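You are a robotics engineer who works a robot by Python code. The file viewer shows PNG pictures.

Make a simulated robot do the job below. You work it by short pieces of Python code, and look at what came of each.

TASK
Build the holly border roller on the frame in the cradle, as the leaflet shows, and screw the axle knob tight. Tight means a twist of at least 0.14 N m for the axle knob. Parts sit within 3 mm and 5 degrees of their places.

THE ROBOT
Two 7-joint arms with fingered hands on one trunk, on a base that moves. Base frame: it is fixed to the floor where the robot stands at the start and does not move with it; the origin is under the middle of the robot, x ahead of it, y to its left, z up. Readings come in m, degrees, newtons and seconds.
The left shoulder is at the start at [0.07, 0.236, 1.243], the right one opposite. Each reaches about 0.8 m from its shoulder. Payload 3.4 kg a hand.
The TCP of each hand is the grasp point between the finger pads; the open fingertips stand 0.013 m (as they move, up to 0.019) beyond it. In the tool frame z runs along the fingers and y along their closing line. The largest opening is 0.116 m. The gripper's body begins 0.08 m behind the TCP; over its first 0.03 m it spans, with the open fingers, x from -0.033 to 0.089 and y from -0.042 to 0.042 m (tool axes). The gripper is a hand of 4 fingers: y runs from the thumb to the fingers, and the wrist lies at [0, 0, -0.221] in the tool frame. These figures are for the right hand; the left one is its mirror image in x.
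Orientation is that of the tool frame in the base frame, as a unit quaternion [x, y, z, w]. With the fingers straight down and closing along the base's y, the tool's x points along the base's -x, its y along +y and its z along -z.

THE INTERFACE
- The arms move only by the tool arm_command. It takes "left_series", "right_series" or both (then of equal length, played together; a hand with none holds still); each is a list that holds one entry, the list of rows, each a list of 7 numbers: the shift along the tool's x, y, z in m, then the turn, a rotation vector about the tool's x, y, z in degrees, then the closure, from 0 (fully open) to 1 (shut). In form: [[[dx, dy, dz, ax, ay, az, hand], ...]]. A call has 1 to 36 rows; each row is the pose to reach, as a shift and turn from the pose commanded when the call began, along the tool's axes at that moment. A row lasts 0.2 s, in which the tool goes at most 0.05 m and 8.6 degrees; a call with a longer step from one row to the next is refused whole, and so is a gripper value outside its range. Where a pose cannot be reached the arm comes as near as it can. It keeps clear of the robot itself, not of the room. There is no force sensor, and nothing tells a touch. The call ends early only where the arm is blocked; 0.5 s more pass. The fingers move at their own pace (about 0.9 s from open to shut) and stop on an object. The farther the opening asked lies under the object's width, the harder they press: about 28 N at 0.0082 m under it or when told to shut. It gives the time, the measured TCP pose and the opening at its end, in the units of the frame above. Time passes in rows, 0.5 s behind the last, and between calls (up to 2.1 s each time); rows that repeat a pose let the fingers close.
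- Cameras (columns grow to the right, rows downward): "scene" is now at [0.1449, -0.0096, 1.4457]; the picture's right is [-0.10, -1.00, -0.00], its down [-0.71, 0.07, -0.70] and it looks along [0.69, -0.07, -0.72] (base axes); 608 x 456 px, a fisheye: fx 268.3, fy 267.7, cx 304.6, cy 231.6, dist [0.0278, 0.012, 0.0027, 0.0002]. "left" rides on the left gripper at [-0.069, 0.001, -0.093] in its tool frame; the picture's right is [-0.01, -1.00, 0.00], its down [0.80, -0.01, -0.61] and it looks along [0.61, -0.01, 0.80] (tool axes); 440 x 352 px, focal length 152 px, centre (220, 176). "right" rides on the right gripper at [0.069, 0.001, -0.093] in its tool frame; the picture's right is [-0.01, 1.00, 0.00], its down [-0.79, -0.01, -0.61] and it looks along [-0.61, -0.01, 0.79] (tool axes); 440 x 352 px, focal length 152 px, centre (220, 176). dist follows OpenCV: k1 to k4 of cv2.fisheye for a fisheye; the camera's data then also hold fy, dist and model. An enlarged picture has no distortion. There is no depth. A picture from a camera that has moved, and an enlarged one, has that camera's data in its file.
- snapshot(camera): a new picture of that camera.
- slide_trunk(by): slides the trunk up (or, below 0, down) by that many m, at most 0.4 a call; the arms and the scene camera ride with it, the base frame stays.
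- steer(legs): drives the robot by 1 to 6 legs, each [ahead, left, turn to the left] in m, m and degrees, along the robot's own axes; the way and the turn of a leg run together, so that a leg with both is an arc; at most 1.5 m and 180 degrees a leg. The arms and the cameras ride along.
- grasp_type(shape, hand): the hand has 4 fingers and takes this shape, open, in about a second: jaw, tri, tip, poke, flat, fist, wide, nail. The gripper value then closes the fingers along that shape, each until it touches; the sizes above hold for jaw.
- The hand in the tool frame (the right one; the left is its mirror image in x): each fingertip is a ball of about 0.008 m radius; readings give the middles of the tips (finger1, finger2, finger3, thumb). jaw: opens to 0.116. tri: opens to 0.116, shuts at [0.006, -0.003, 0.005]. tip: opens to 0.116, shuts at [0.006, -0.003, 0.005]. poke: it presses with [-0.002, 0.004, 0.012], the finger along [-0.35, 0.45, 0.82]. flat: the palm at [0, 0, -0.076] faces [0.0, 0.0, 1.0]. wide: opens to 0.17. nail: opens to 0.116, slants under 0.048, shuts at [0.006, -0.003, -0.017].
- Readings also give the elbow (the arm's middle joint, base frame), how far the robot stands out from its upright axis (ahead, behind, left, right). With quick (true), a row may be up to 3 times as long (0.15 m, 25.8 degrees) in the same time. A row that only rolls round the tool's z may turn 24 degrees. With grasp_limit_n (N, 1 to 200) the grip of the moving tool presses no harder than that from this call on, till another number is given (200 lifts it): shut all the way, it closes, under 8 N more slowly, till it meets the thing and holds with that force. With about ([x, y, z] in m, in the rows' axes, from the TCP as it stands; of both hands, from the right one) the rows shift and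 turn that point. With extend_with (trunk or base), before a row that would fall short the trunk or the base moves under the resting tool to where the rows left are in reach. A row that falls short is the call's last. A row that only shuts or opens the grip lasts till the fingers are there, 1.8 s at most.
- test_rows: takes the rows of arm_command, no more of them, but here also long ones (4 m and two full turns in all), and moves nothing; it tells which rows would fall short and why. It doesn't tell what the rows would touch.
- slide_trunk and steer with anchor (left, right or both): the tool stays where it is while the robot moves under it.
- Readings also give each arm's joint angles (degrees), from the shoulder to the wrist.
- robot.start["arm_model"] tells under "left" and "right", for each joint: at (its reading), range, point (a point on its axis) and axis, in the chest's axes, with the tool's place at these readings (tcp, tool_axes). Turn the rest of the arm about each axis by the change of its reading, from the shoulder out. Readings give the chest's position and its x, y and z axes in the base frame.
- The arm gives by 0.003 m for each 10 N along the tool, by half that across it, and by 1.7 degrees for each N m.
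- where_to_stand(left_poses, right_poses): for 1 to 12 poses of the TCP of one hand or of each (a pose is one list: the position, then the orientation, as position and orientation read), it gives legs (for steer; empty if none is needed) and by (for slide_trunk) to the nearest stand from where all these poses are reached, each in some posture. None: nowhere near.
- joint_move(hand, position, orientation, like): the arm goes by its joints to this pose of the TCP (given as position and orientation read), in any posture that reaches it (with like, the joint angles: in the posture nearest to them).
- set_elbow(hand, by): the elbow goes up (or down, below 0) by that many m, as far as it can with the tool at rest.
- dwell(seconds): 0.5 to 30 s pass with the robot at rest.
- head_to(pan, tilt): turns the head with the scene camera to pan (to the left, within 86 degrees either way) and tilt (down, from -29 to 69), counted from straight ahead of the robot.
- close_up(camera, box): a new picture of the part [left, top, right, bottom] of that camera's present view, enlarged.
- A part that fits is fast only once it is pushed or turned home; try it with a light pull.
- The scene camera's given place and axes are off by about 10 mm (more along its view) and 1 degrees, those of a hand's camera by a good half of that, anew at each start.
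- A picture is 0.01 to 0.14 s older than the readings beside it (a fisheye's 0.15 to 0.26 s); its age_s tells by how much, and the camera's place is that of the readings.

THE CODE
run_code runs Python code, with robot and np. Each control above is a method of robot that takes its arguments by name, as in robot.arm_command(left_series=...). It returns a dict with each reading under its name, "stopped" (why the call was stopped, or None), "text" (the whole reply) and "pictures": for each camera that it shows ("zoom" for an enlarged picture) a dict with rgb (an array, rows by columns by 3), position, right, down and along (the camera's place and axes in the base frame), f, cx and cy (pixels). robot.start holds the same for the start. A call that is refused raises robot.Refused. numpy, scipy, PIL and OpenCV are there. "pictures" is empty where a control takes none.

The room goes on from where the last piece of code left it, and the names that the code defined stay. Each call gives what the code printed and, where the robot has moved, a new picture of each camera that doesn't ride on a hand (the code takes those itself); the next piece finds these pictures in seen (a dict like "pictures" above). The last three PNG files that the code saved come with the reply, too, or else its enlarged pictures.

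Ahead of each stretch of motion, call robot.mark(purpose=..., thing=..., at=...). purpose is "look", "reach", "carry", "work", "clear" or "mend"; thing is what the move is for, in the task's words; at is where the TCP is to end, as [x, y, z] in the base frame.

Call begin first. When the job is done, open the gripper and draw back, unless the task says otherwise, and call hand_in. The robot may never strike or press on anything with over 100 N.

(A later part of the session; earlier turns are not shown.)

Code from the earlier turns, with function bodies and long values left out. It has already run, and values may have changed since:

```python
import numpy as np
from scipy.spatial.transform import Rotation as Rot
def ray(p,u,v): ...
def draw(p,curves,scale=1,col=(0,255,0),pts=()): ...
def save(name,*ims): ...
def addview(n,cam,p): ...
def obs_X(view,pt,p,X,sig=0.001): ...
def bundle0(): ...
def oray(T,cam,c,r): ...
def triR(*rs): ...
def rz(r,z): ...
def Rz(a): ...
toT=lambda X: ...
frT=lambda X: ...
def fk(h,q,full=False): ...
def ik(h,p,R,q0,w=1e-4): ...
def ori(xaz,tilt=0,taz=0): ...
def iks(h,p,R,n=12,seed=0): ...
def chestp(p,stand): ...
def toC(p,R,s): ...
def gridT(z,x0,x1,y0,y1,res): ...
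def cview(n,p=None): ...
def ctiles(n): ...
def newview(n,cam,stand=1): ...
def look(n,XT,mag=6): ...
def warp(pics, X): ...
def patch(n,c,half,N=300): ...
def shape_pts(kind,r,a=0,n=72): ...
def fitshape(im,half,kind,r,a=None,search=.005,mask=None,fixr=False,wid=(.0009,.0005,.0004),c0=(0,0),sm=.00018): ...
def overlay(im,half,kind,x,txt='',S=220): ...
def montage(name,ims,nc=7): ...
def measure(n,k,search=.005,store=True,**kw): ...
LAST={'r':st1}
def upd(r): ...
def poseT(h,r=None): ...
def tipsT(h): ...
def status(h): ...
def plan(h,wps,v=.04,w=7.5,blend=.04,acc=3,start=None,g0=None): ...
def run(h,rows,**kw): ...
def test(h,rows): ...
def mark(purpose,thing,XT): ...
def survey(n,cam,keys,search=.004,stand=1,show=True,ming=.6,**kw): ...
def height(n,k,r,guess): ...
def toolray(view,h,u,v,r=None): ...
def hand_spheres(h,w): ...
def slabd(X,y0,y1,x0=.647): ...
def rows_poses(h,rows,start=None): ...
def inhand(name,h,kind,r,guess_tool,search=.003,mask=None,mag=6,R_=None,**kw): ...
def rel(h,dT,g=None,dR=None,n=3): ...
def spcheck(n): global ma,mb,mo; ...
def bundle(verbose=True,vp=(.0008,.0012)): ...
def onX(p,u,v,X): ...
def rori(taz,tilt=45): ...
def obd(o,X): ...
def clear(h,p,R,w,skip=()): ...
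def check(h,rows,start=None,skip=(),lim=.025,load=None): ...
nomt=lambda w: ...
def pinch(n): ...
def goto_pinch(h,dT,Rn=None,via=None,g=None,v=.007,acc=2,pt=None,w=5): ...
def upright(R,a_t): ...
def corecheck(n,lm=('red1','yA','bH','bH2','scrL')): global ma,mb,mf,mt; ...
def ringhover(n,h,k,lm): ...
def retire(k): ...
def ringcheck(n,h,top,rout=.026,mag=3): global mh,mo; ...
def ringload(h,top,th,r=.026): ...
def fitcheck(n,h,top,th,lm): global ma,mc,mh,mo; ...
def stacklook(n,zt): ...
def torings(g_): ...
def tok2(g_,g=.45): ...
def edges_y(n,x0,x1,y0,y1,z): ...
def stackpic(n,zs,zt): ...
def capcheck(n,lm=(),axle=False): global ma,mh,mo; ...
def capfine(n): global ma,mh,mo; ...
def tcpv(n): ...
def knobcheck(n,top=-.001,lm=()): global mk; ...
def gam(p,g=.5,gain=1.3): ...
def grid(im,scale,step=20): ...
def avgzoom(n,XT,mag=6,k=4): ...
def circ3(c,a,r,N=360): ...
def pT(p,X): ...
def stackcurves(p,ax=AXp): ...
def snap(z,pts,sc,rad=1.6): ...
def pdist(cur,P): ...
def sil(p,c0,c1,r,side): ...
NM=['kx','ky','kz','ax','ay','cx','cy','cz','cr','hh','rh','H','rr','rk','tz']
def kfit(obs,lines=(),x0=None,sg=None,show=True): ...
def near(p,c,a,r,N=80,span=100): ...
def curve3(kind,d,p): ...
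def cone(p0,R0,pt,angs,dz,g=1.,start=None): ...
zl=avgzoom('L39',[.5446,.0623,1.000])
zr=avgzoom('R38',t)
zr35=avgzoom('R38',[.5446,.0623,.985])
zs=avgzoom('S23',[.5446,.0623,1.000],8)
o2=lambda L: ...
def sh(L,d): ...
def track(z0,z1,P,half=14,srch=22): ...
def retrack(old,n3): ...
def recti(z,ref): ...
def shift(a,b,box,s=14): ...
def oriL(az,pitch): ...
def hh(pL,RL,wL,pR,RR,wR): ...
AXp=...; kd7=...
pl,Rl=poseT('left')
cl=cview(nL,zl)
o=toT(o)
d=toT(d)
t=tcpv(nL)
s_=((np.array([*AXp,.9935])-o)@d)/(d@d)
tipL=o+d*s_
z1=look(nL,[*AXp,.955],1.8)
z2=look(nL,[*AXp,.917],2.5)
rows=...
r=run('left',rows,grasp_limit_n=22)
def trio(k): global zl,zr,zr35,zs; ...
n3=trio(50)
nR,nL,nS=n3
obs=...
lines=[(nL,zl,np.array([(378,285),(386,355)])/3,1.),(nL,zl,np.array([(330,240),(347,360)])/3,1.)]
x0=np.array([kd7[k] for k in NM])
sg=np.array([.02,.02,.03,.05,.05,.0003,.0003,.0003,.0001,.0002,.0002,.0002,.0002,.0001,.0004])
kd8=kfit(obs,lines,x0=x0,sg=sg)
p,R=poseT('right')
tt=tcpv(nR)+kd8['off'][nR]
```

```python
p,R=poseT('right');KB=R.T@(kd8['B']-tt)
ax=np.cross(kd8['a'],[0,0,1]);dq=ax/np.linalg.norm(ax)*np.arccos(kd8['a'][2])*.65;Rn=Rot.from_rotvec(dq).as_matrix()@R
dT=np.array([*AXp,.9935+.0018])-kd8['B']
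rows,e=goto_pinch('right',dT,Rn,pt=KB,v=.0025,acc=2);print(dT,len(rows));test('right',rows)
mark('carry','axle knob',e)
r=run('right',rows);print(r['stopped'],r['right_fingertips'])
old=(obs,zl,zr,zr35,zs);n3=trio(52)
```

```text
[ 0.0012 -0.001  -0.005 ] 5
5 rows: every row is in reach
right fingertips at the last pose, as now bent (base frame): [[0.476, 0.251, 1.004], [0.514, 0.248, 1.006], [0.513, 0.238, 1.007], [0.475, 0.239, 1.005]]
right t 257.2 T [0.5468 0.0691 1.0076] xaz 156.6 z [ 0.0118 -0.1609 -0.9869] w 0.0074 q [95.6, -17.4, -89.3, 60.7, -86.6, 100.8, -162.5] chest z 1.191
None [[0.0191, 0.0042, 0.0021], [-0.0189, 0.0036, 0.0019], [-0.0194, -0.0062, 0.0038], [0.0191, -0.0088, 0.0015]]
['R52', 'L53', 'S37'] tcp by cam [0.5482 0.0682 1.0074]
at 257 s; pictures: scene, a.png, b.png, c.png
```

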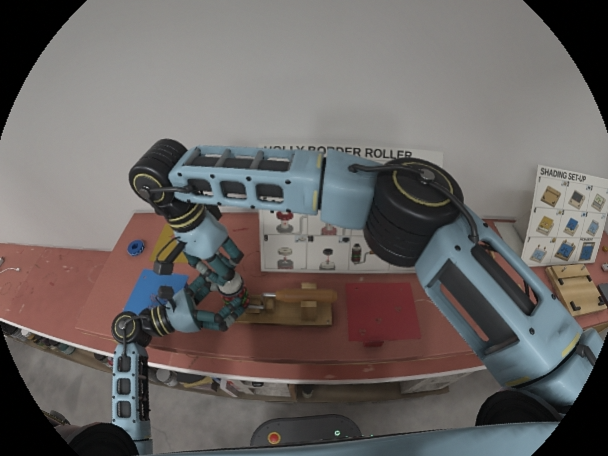

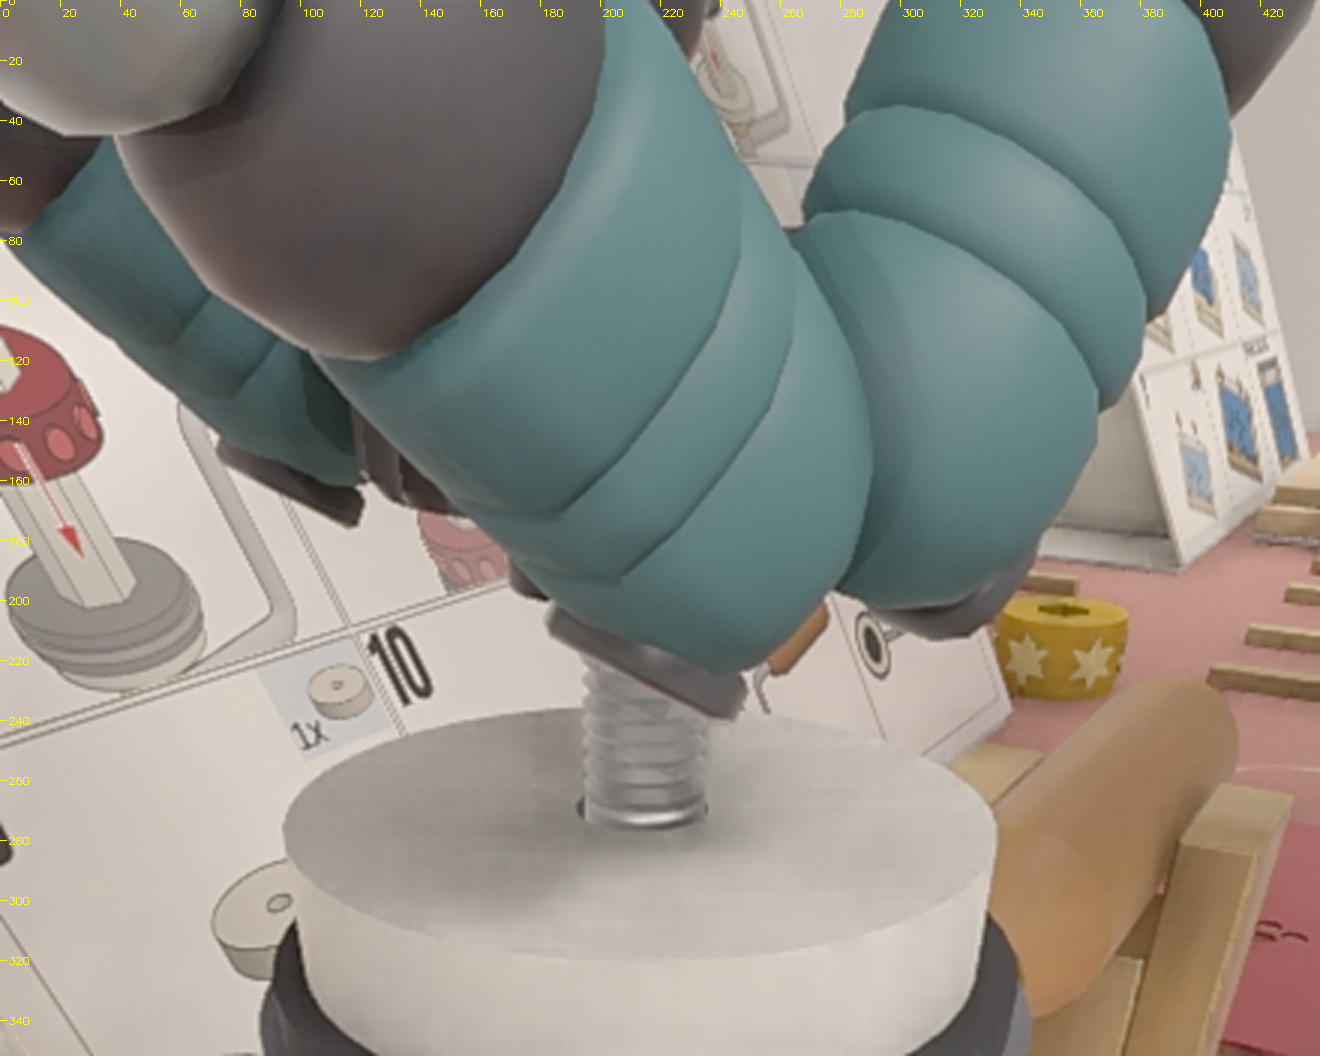

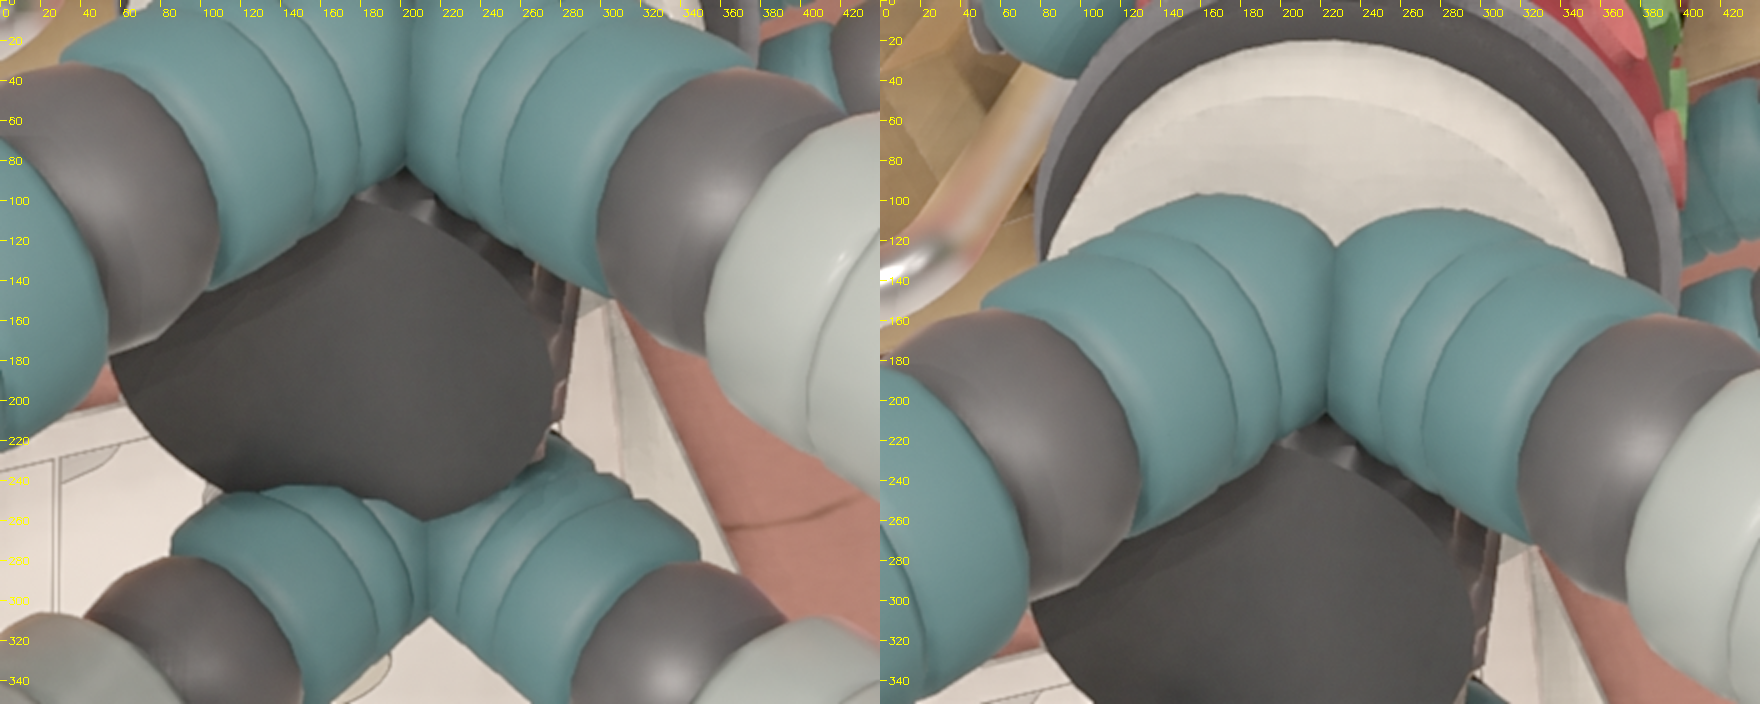

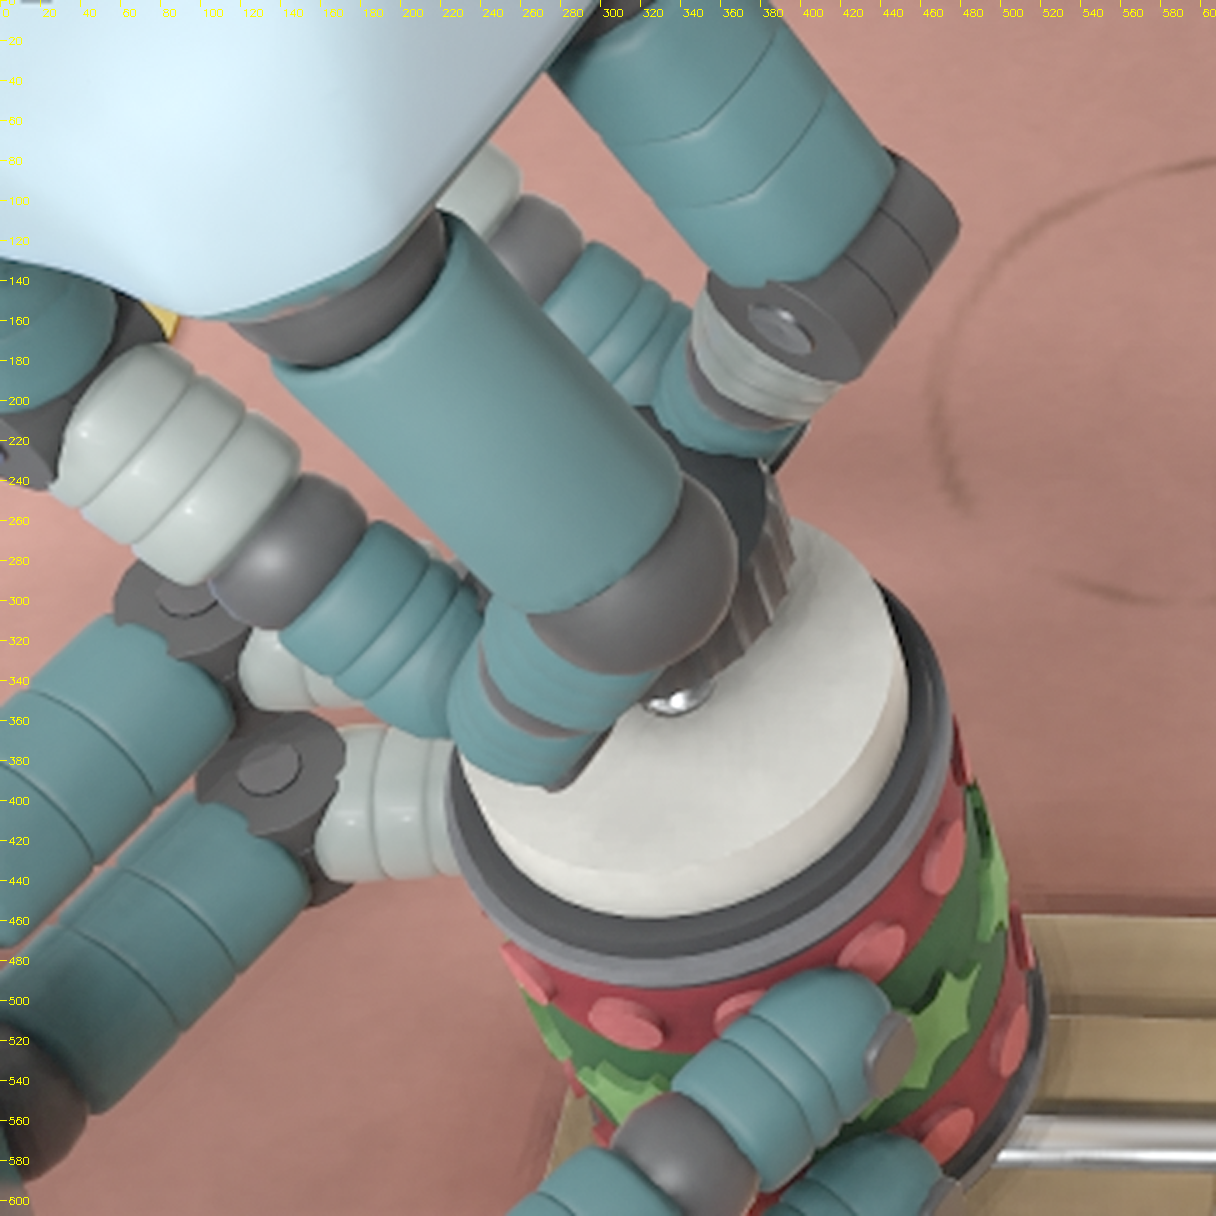

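```python
nR,nL,nS=n3
keep=[(nL,zl,o[2],o[3],o[4]) for o in old[0] if o[0][0]=='L' and o[2] in('ctop',)]+[(nS,zs,o[2],o[3],o[4]) for o in old[0] if o[0][0]=='S' and o[2] in('ctop','cbot')]+[(nR,zr,o[2],o[3],o[4]) for o in old[0] if o[0][0]=='R' and o[2]=='ktop']
obs=keep+[(nL,zl,'asilL',np.array([(582,720),(583,780)])/3,.5),(nL,zl,'asilR',np.array([(706,740),(706,780)])/3,.5),
(nL,zl,'hsilL',snap(zl,[(509,562),(510,572),(511,582)],3),.5),(nL,zl,'hbot',snap(zl,[(520,594),(530,597),(541,599)],3),.7),
(nL,zl,'kbot',snap(zl,[(405,503),(425,507),(445,510)],3),.8),
(nR,zr35,'cbot',snap(zr35,o2([(1150,105),(1200,70),(1260,47),(1328,40),(1398,49),(1468,77),(1533,126),(1585,190),(1618,262)]),2,2.5),.7),
(nR,zr35,'ctop',snap(zr35,o2([(1230,105),(1305,96),(1375,103),(1445,127),(1510,168),(1560,222)]),2,3),1.2),
(nS,zs,'ktop',snap(zs,[(760,465),(766,490),(762,520),(748,552)],2,2),1.5),
(nS,zs,'kbot',snap(zs,[(645,700),(680,692),(715,676),(755,644),(783,604),(794,562)],2,2),1.5)]
x0=np.array([kd8[k] for k in NM]);x0[:7]=[*AXp,1.011,.015,-.012,0,0];sg[3:5]=.008
kd9=kfit(obs,[],x0=x0,sg=sg)
```

```text
cost 29.4 n 117 {'kx': '544.31±0.19', 'ky': '61.84±0.25', 'kz': '1010.91±0.30', 'ax': '0.99±0.30', 'ay': '-0.21±0.30', 'cx': '0.23±0.15', 'cy': '0.06±0.23', 'cz': '981.67±0.28', 'cr': '23.01±0.07', 'hh': '10.82±0.14', 'rh': '7.88±0.12', 'H': '15.94±0.14', 'rr': '15.52±0.14', 'rk': '15.10±0.06', 'tz': '993.53±0.40'}
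L53 [-0.67 -0.93 -0.44]
R52 [-0.88 -0.08  0.39]
S37 [ 0.36 -0.28 -0.54]
bottom centre rel. axle tip (mm) [ 0.01 -0.02  1.44] lean 1.0 deg
['L53 ctop 0.2', 'L53 ctop 0.3', 'L53 ctop 1.3', 'S37 cbot 0.7', 'S37 ctop 0.4', 'R52 ktop 0.3', 'R52 ktop 1.2', 'L53 asilL 0.7', 'L53 asilR 0.8', 'L53 hsilL 0.3', 'L53 hbot 0.2', 'L53 kbot 0.1', 'R52 cbot 0.7', 'R52 ctop 1.0', 'S37 ktop 0.3', 'S37 kbot 1.1'] []
at 257 s; pictures: a.png, b.png
```

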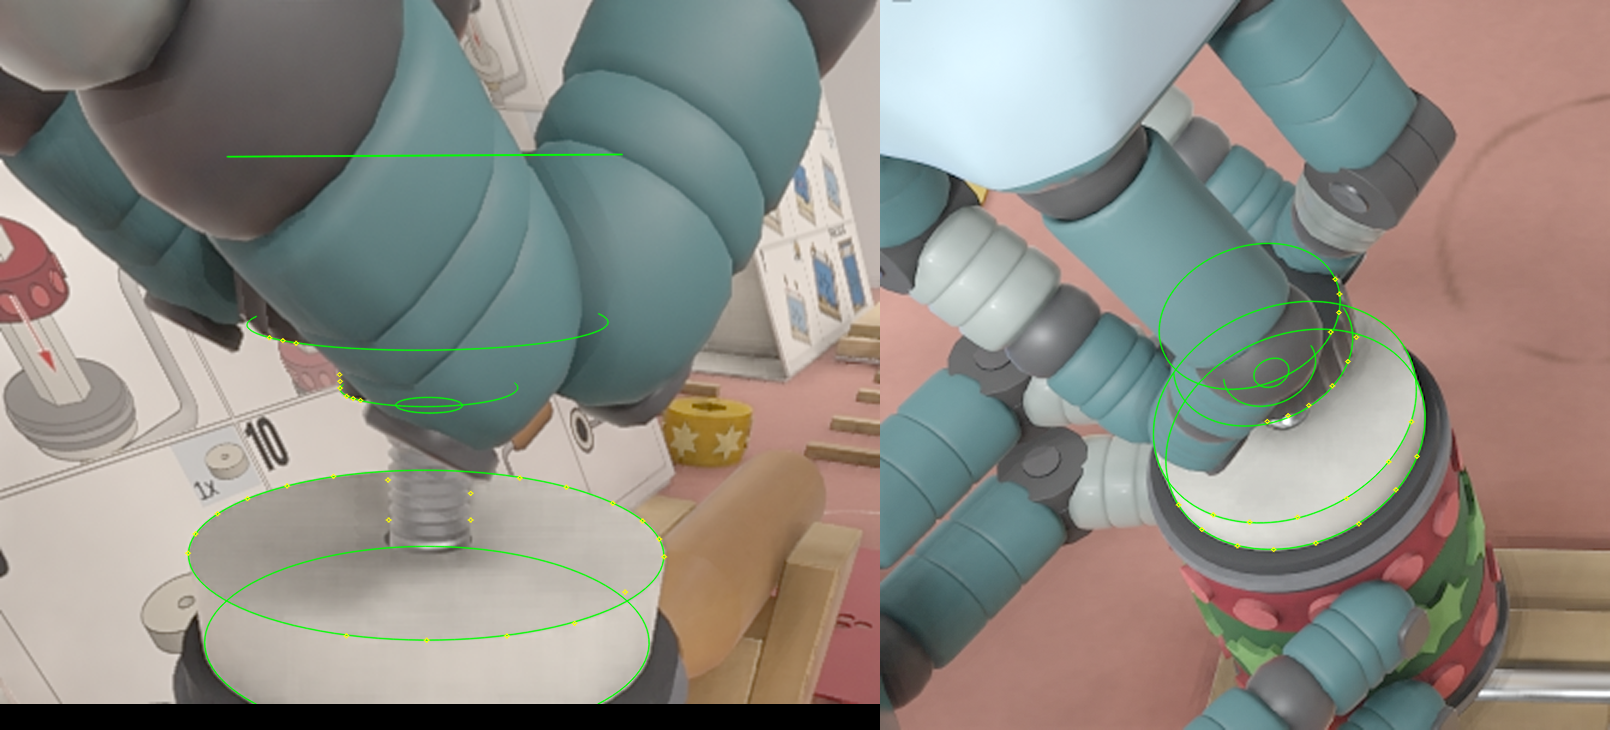

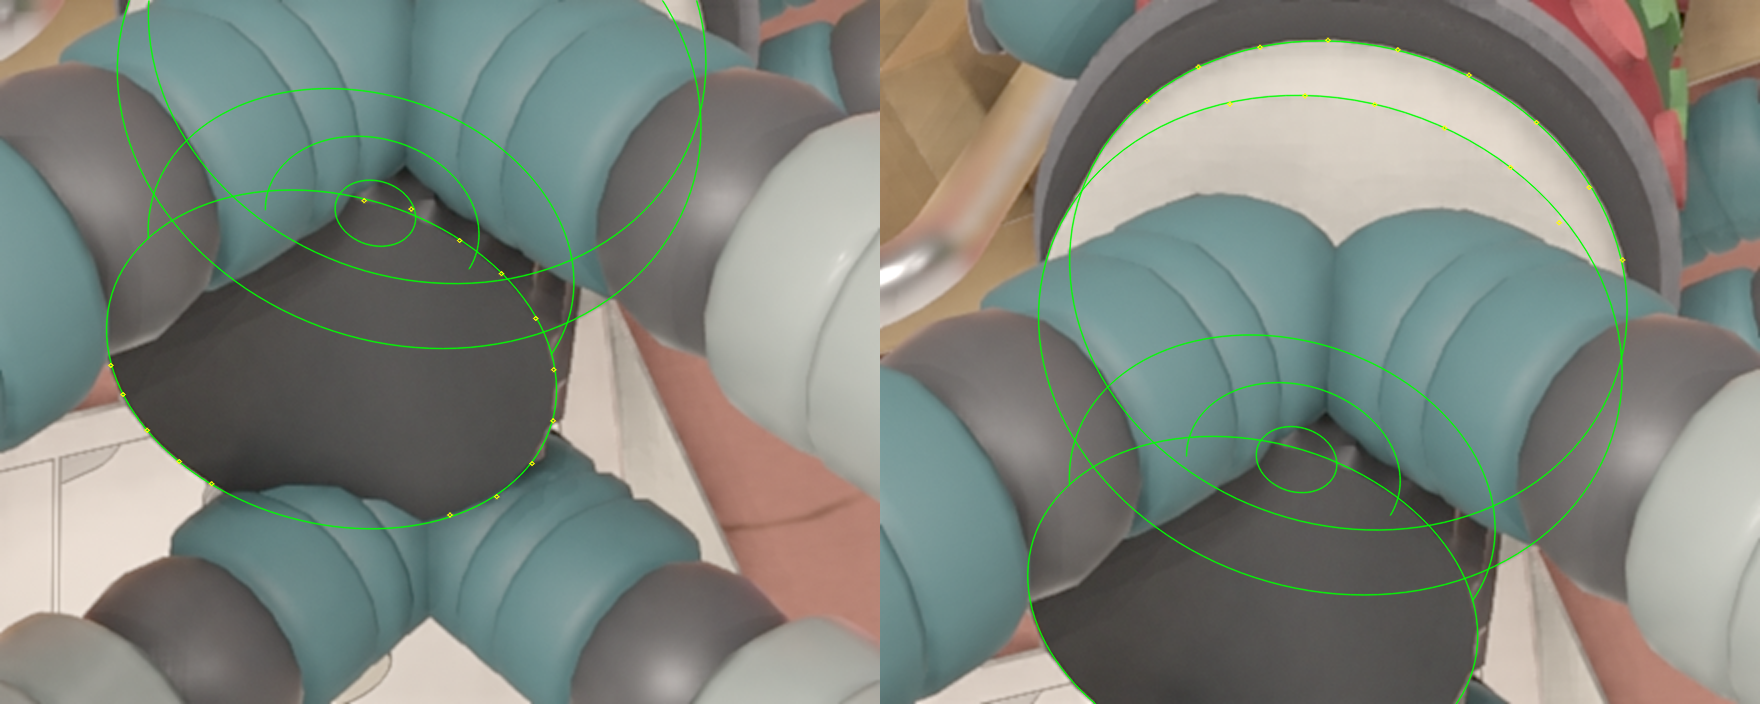

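```python
p,R=poseT('right');d=[0,0,-.0085]
mark('carry','axle knob',p+d)
r=run('right',rel('right',d,n=6));print(r['stopped'],r['right_fingertips']);status('left')
zl0,zr0=zl,zr
n3=trio(54)
save('b',draw(gam(zr0),[],2),draw(gam(zr),[],2))
```

```text
right t 259.0 T [0.5477 0.0705 1.0007] xaz 156.6 z [ 0.0118 -0.1609 -0.9869] w 0.0038 q [94.9, -17.4, -89.9, 60.7, -87.0, 100.1, -162.5] chest z 1.191
None [[0.0186, 0.0002, 0.0004], [-0.0189, 0.0036, 0.0019], [-0.0191, -0.0047, 0.0018], [0.0195, -0.0055, 0.0032]]
left t 259.0 T [0.5414 0.0664 0.9365] xaz 121.8 z [ 0.4956 -0.8678 -0.0358] w 0.0429 q [-18.1, 10.4, 11.6, 115.0, -81.6, 72.6, -170.3] chest z 1.191
['R54', 'L55', 'S39'] tcp by cam [0.5477 0.0689 1.0009]
at 259 s; pictures: scene, a.png, c.png, b.png
```

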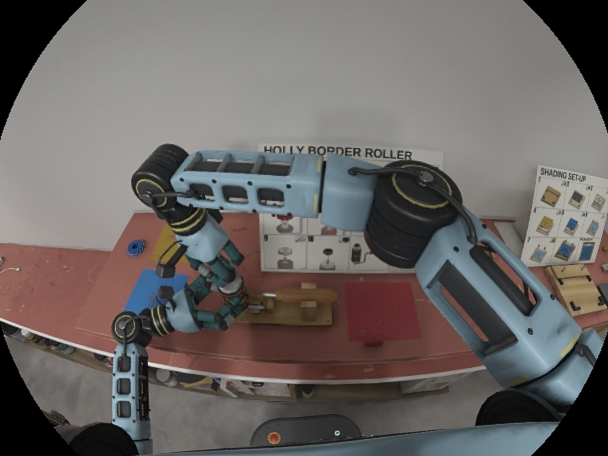

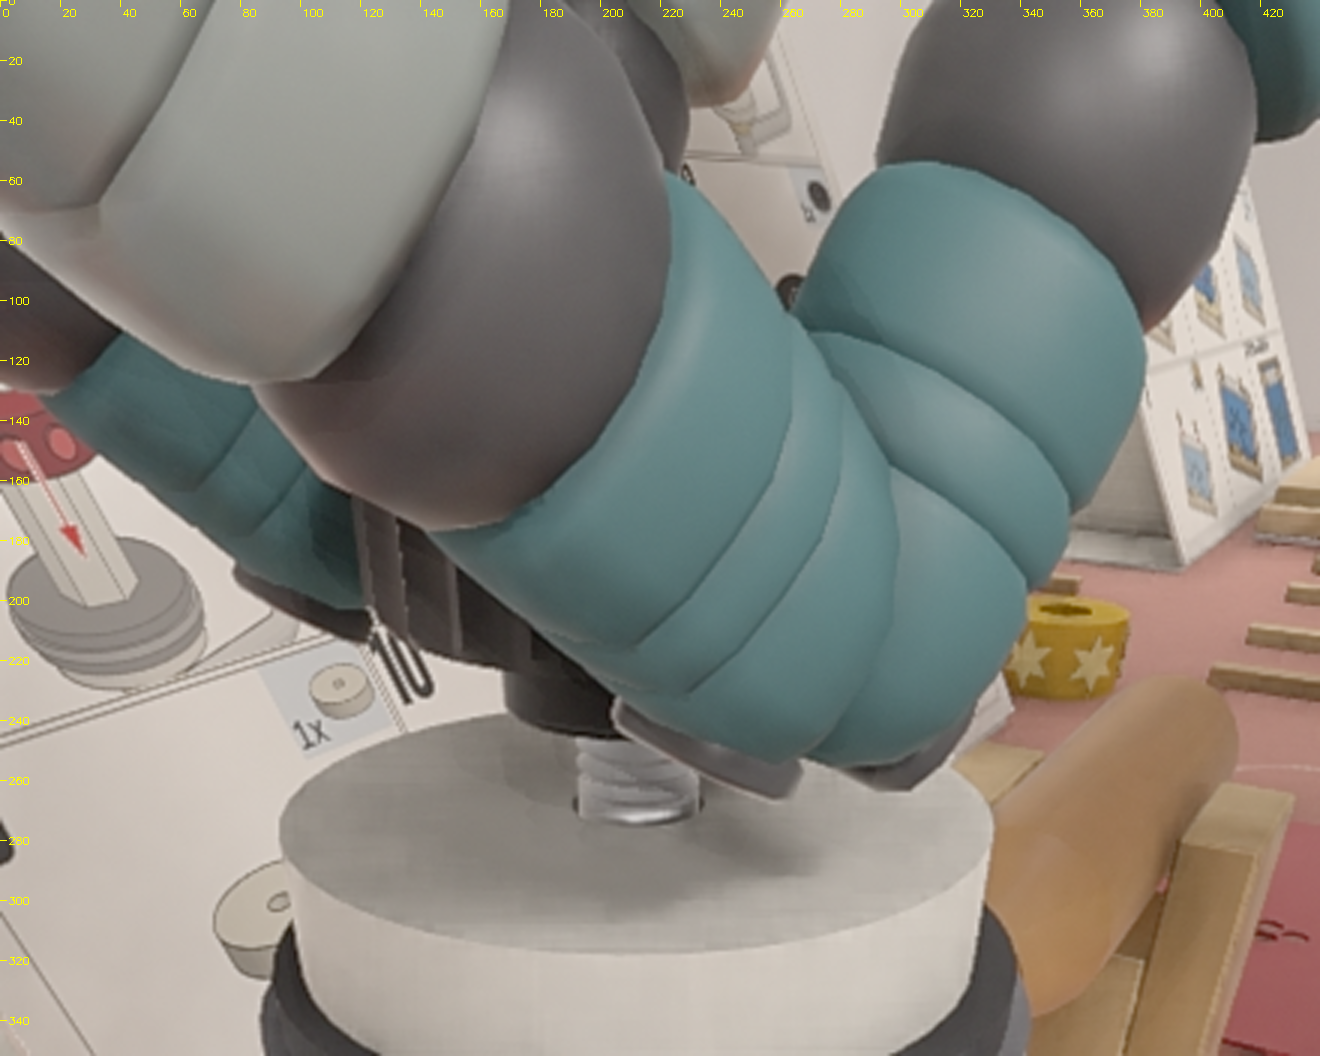

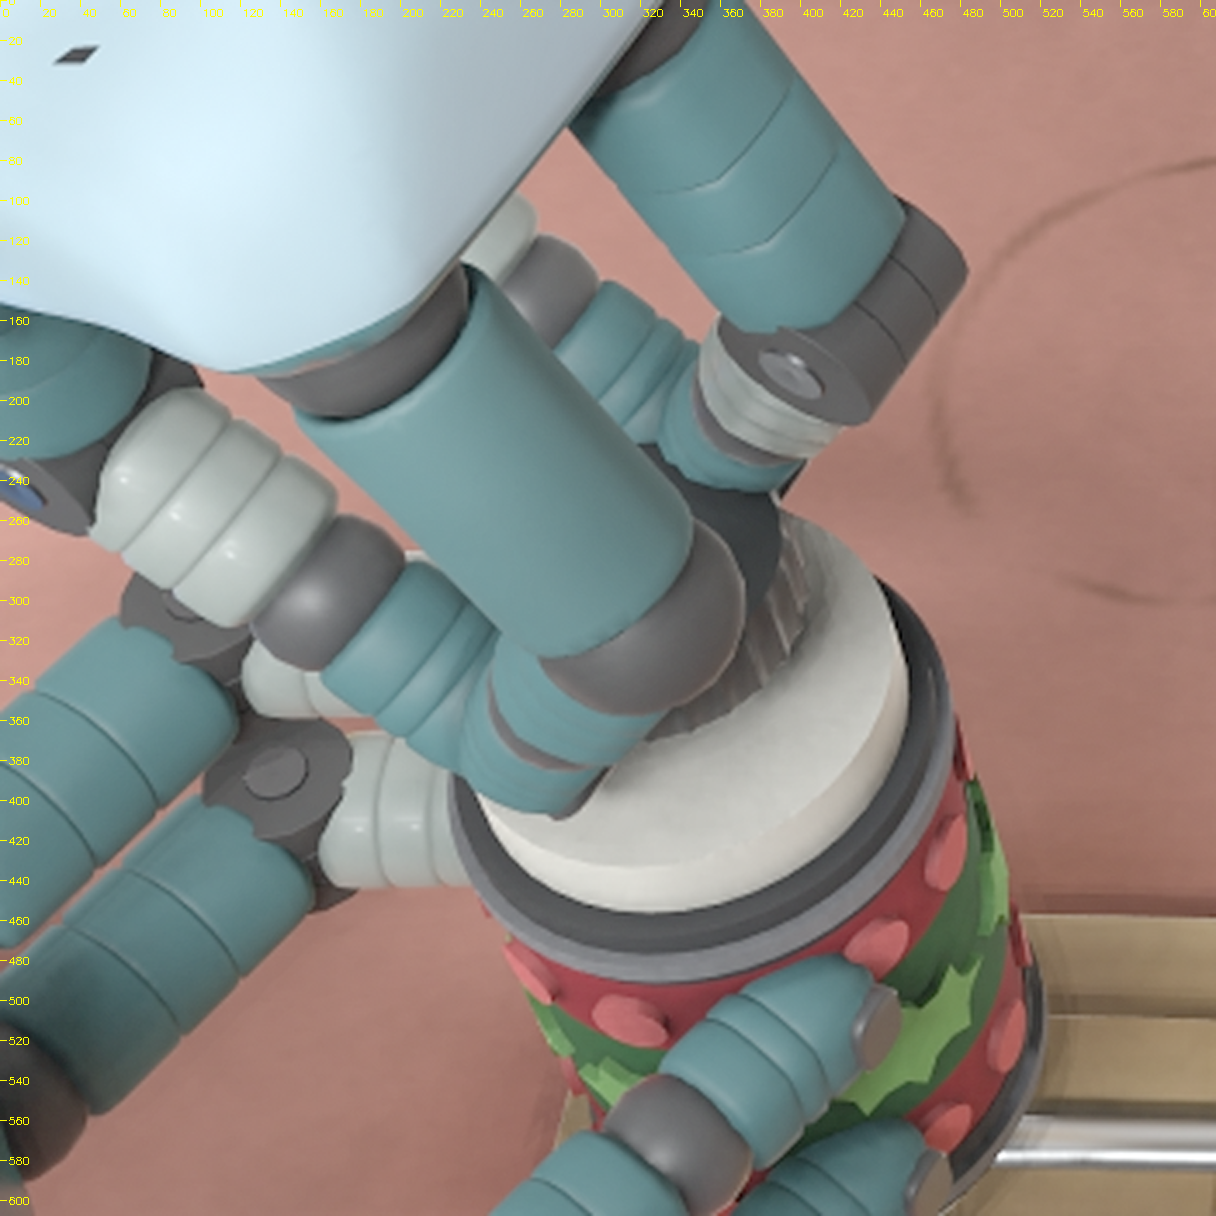

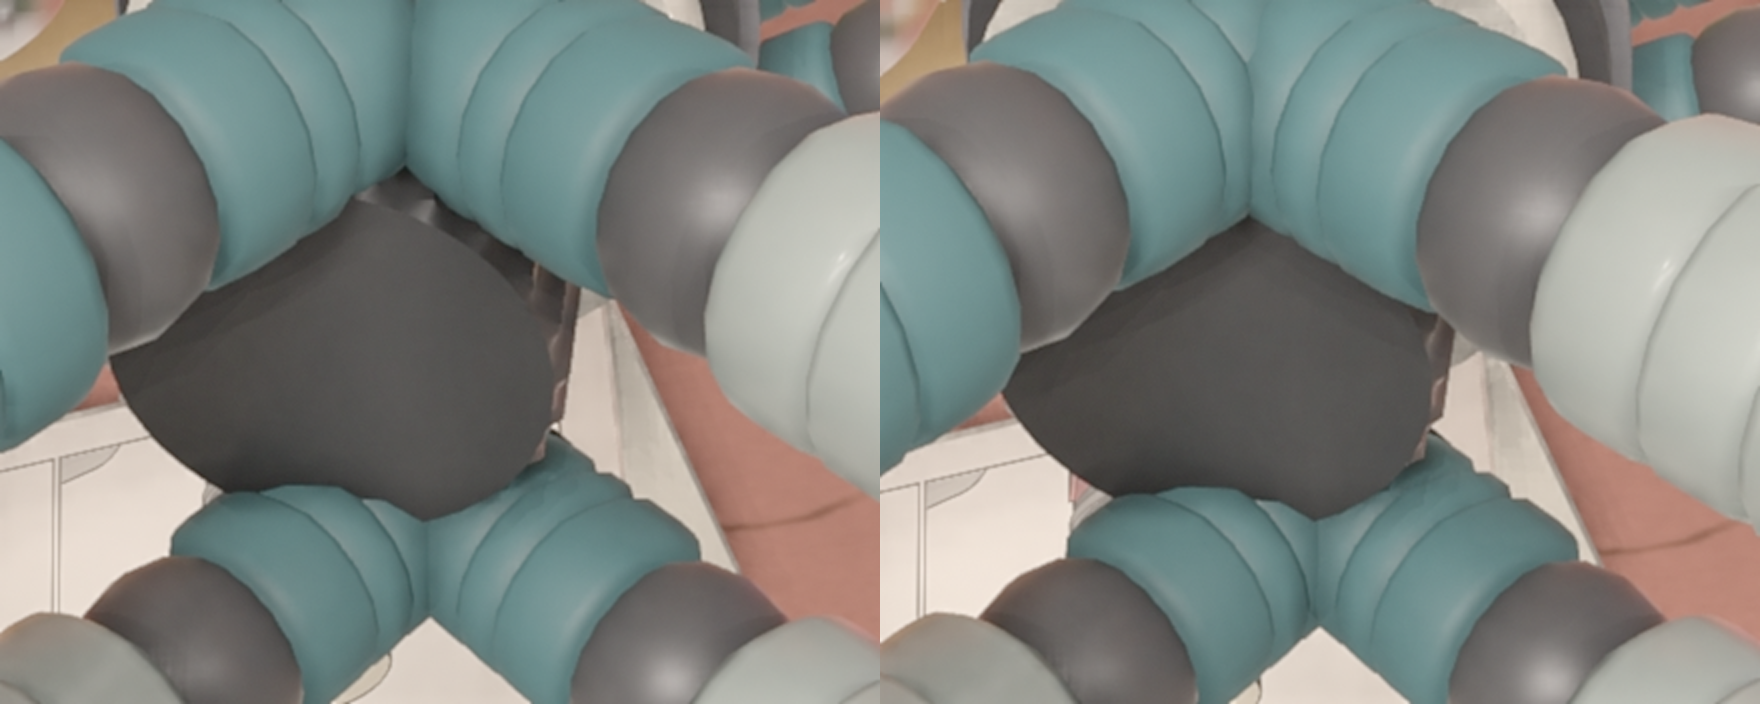

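```python
p,R=poseT('right');KB=R.T@np.array([-.0031,-.0061,-.013]);print(KB)
s=np.r_[2,5,7.5,[7.7]*12,7.5,4.5,2];s=np.cumsum(s)/np.sum(s)
rows=cone(p,R,KB,125*s,-.0005*s)
test('right',rows)
pe=rows_poses('right',rows,None)[-1][0]
mark('work','axle knob',pe)
r=run('right',rows);print(r['stopped'],r['right_fingertips'],r['left_fingertips']);status('left')
p,R=poseT('right');print('B',p+R@KB)
zl0,zr0=zl,zr
n3=trio(56)
save('b',draw(gam(zr0),[],2),draw(gam(zr),[],2))
```

```text
[ 0.0014 -0.0049  0.0138]
18 rows: every row is in reach
right fingertips at the last pose, as now bent (base frame): [[0.511, 0.249, 0.997], [0.49, 0.217, 0.997], [0.483, 0.222, 0.999], [0.506, 0.253, 0.995]]
right t 263.0 T [0.547  0.0556 0.9989] xaz 31.5 z [-0.1445  0.079  -0.9863] w 0.0032 q [92.2, -3.1, -87.5, 73.5, -79.9, 89.4, -38.5] chest z 1.1897
None [[0.0191, 0.0009, 0.001], [-0.0184, 0.0027, 0.0025], [-0.019, -0.0053, 0.0033], [0.0188, -0.006, 0.0022]] [[-0.019, 0.0271, 0.0033], [0.0186, 0.0279, 0.0041], [0.0187, -0.0281, 0.0047], [-0.0194, -0.0278, 0.0031]]
left t 263.0 T [0.5412 0.0662 0.9366] xaz 118.4 z [ 0.4929 -0.8693 -0.0381] w 0.0431 q [-18.1, 10.4, 11.7, 115.0, -81.5, 72.7, -170.4] chest z 1.1897
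B [0.5437 0.0616 0.9859]
['R56', 'L57', 'S41'] tcp by cam [0.5466 0.056  0.9997]
at 263 s; pictures: scene, a.png, c.png, b.png
```

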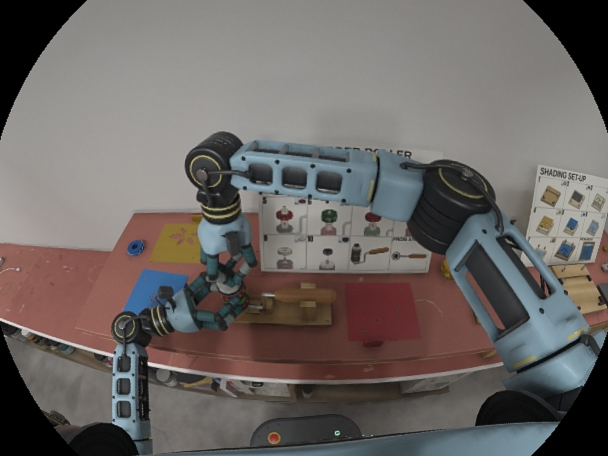

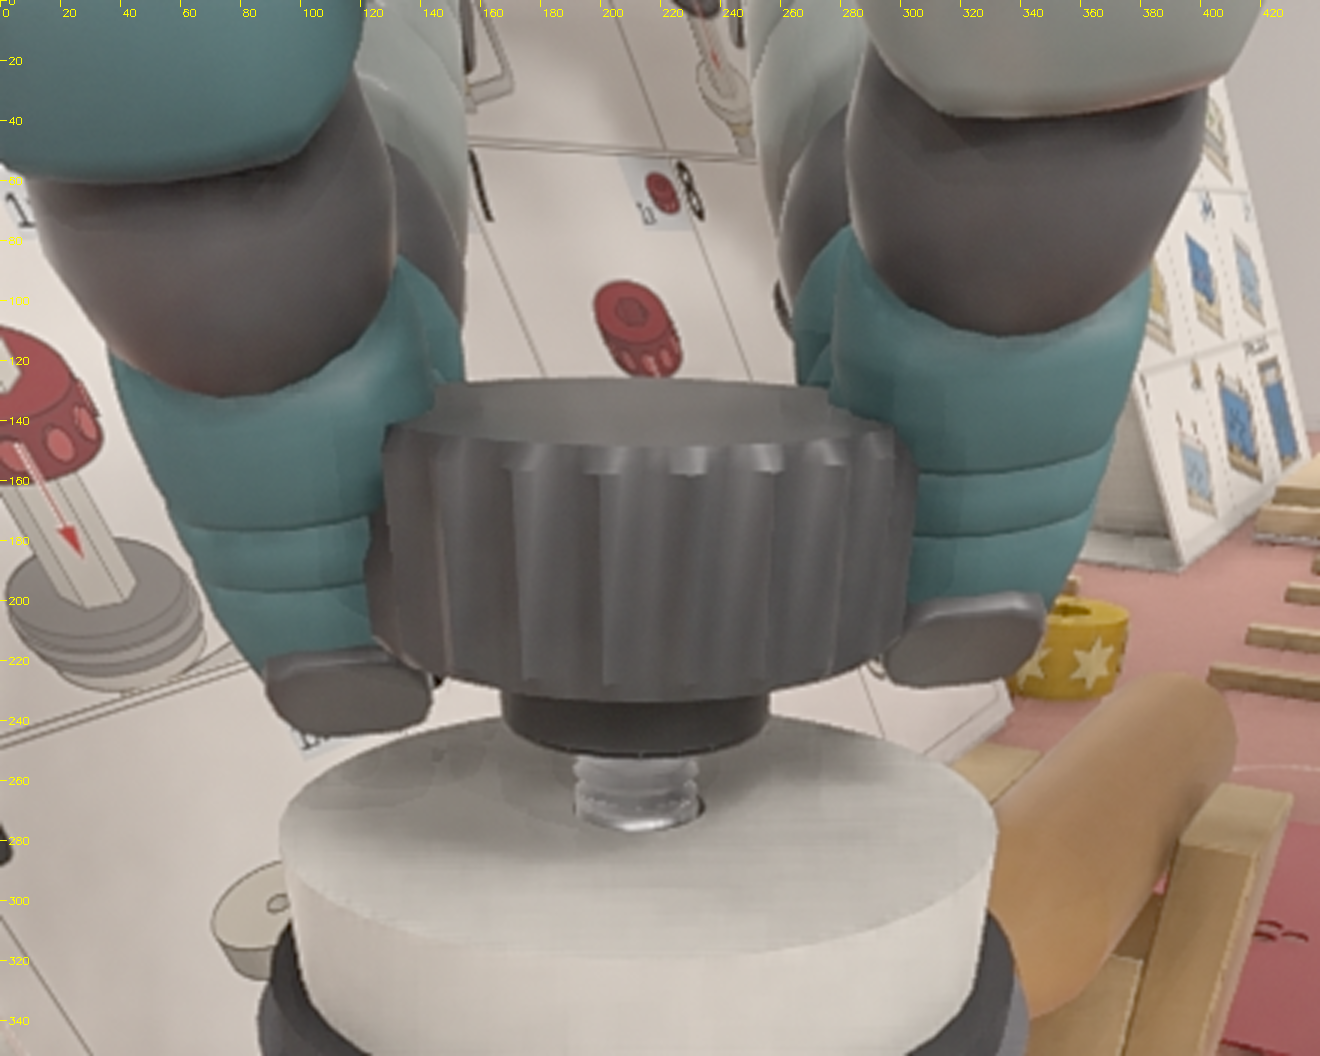

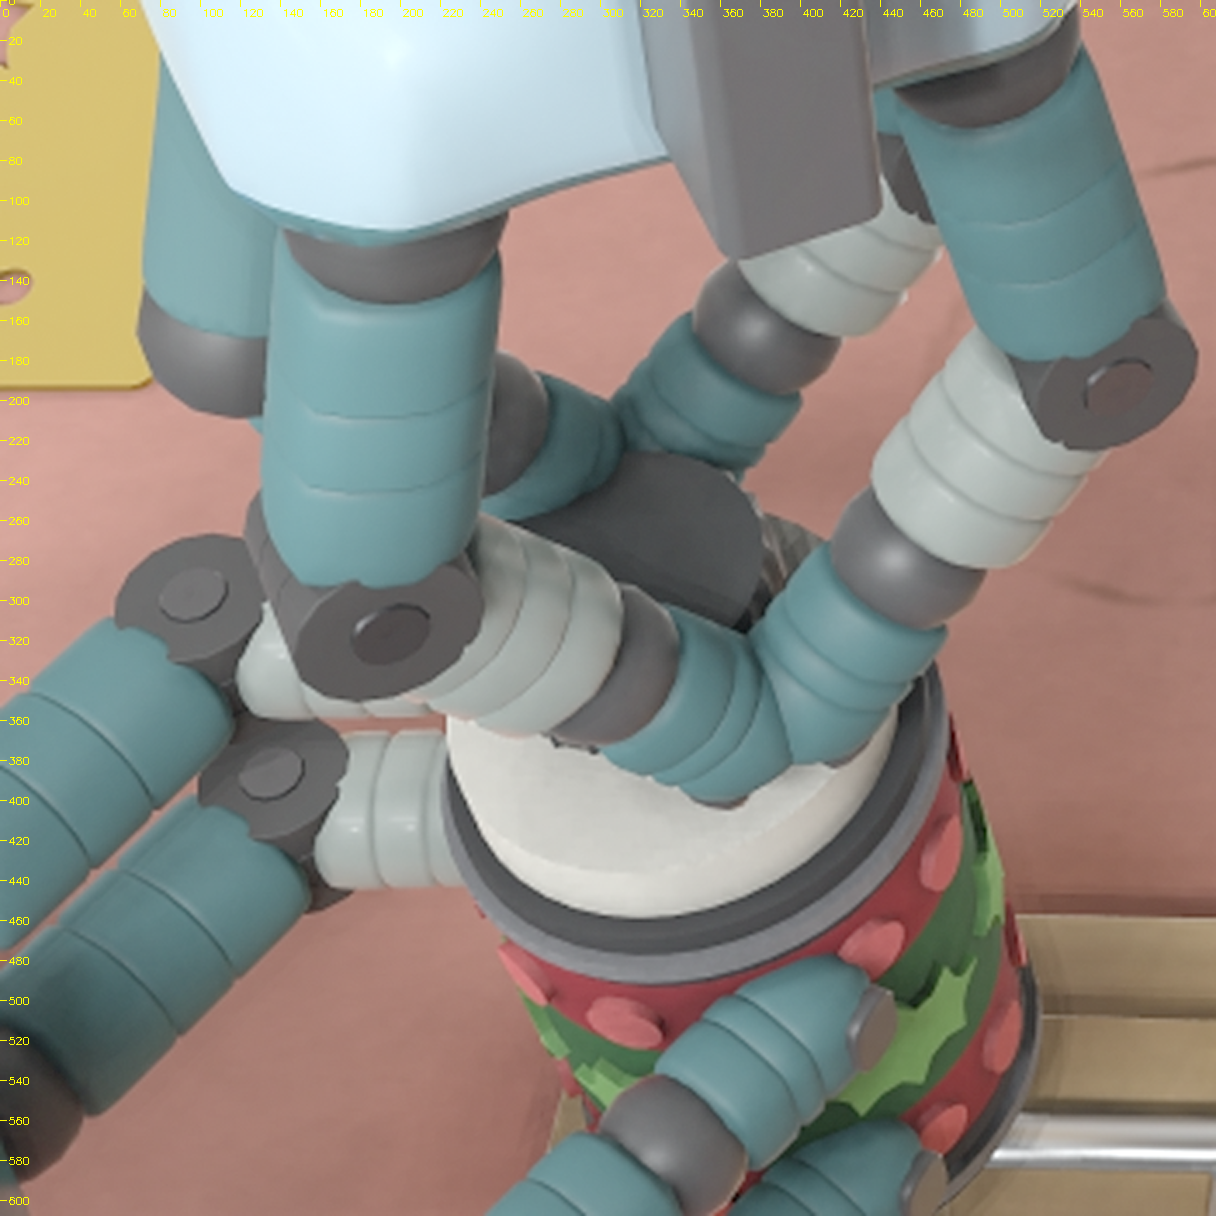

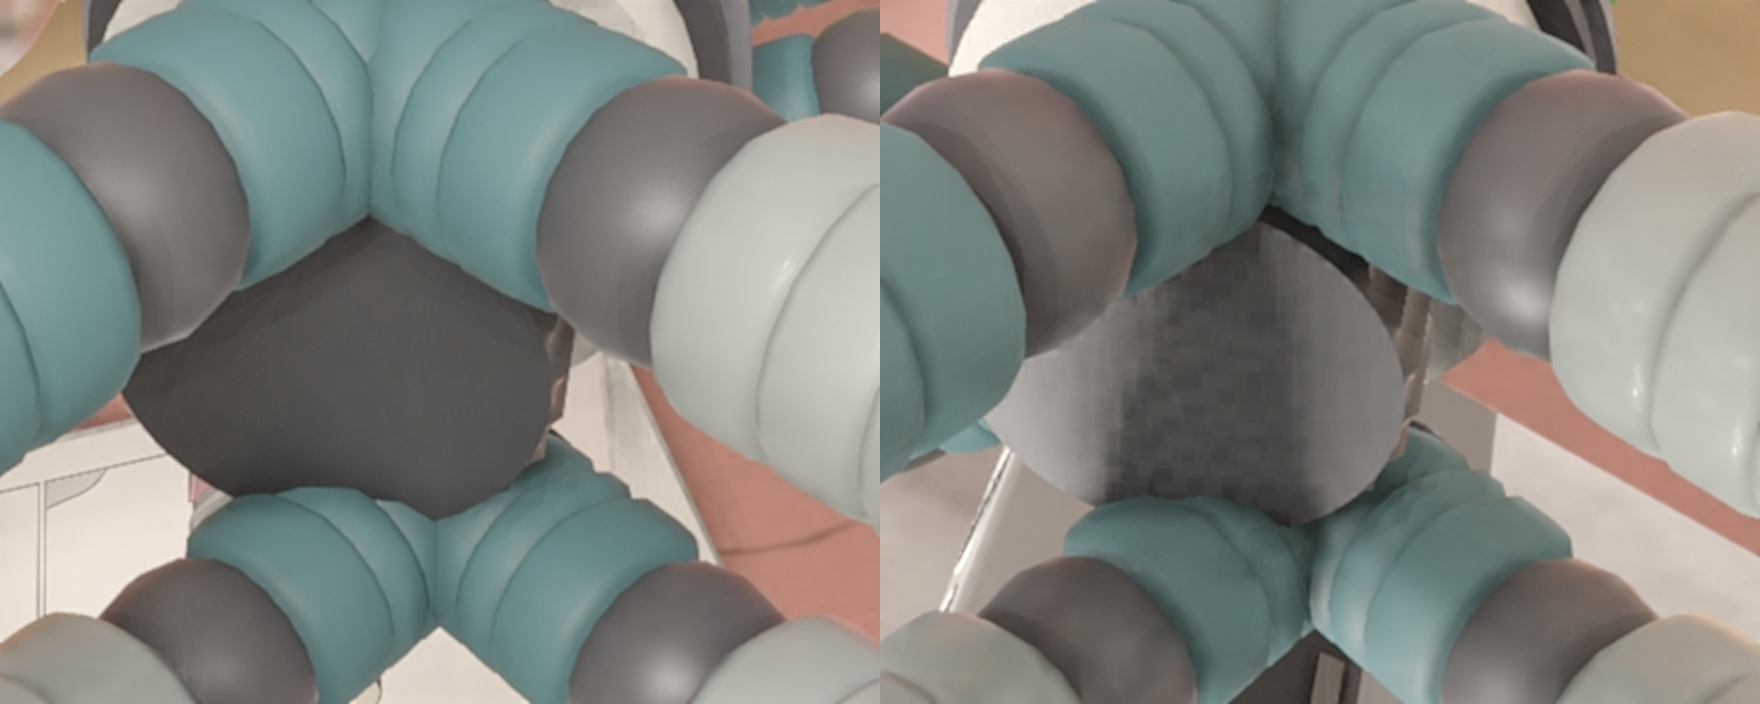

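```python
p,R=poseT('right');KB=R.T@(np.array([.5440,.0621,.9868])-np.array([.5468,.0558,.9994]));print(KB)
s=np.r_[2,5,7.5,[7.8]*10,7,4,1.5];s=np.cumsum(s)/np.sum(s)
rows=cone(p,R,KB,105*s,-.0006*s)
test('right',rows)
pe=rows_poses('right',rows,None)[-1][0]
mark('work','axle knob',pe)
r=run('right',rows);print(r['stopped'],r['right_fingertips'],r['left_fingertips']);status('left')
p,R=poseT('right');print('B',p+R@KB)
zl0,zr0=zl,zr
n3=trio(58)
save('b',draw(gam(zr0),[],2),draw(gam(zr),[],2))
```

```text
[ 0.0019 -0.005   0.0133]
16 rows: every row is in reach
right fingertips at the last pose, as now bent (base frame): [[0.498, 0.219, 0.995], [0.475, 0.25, 0.997], [0.481, 0.254, 0.997], [0.504, 0.224, 0.995]]
right t 266.7 T [0.5358 0.0619 0.9984] xaz -73.3 z [ 0.1227  0.1167 -0.9856] w 0.0035 q [98.6, -0.8, -93.1, 89.4, -89.2, 80.8, 80.2] chest z 1.1897
None [[0.019, 0.0025, 0.0019], [-0.0192, 0.0042, 0.002], [-0.0191, -0.0039, 0.0032], [0.018, -0.006, 0.002]] [[-0.0188, 0.0284, 0.0032], [0.0186, 0.0279, 0.0041], [0.0187, -0.0281, 0.0047], [-0.0194, -0.0278, 0.0031]]
left t 266.7 T [0.5416 0.0663 0.9367] xaz 124.0 z [ 0.4968 -0.8672 -0.0353] w 0.0428 q [-18.0, 10.4, 11.7, 114.9, -81.5, 72.6, -170.2] chest z 1.1897
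B [0.5428 0.0629 0.9859]
['R58', 'L59', 'S43'] tcp by cam [0.5366 0.0629 0.9985]
at 267 s; pictures: scene, a.png, c.png, b.png
```

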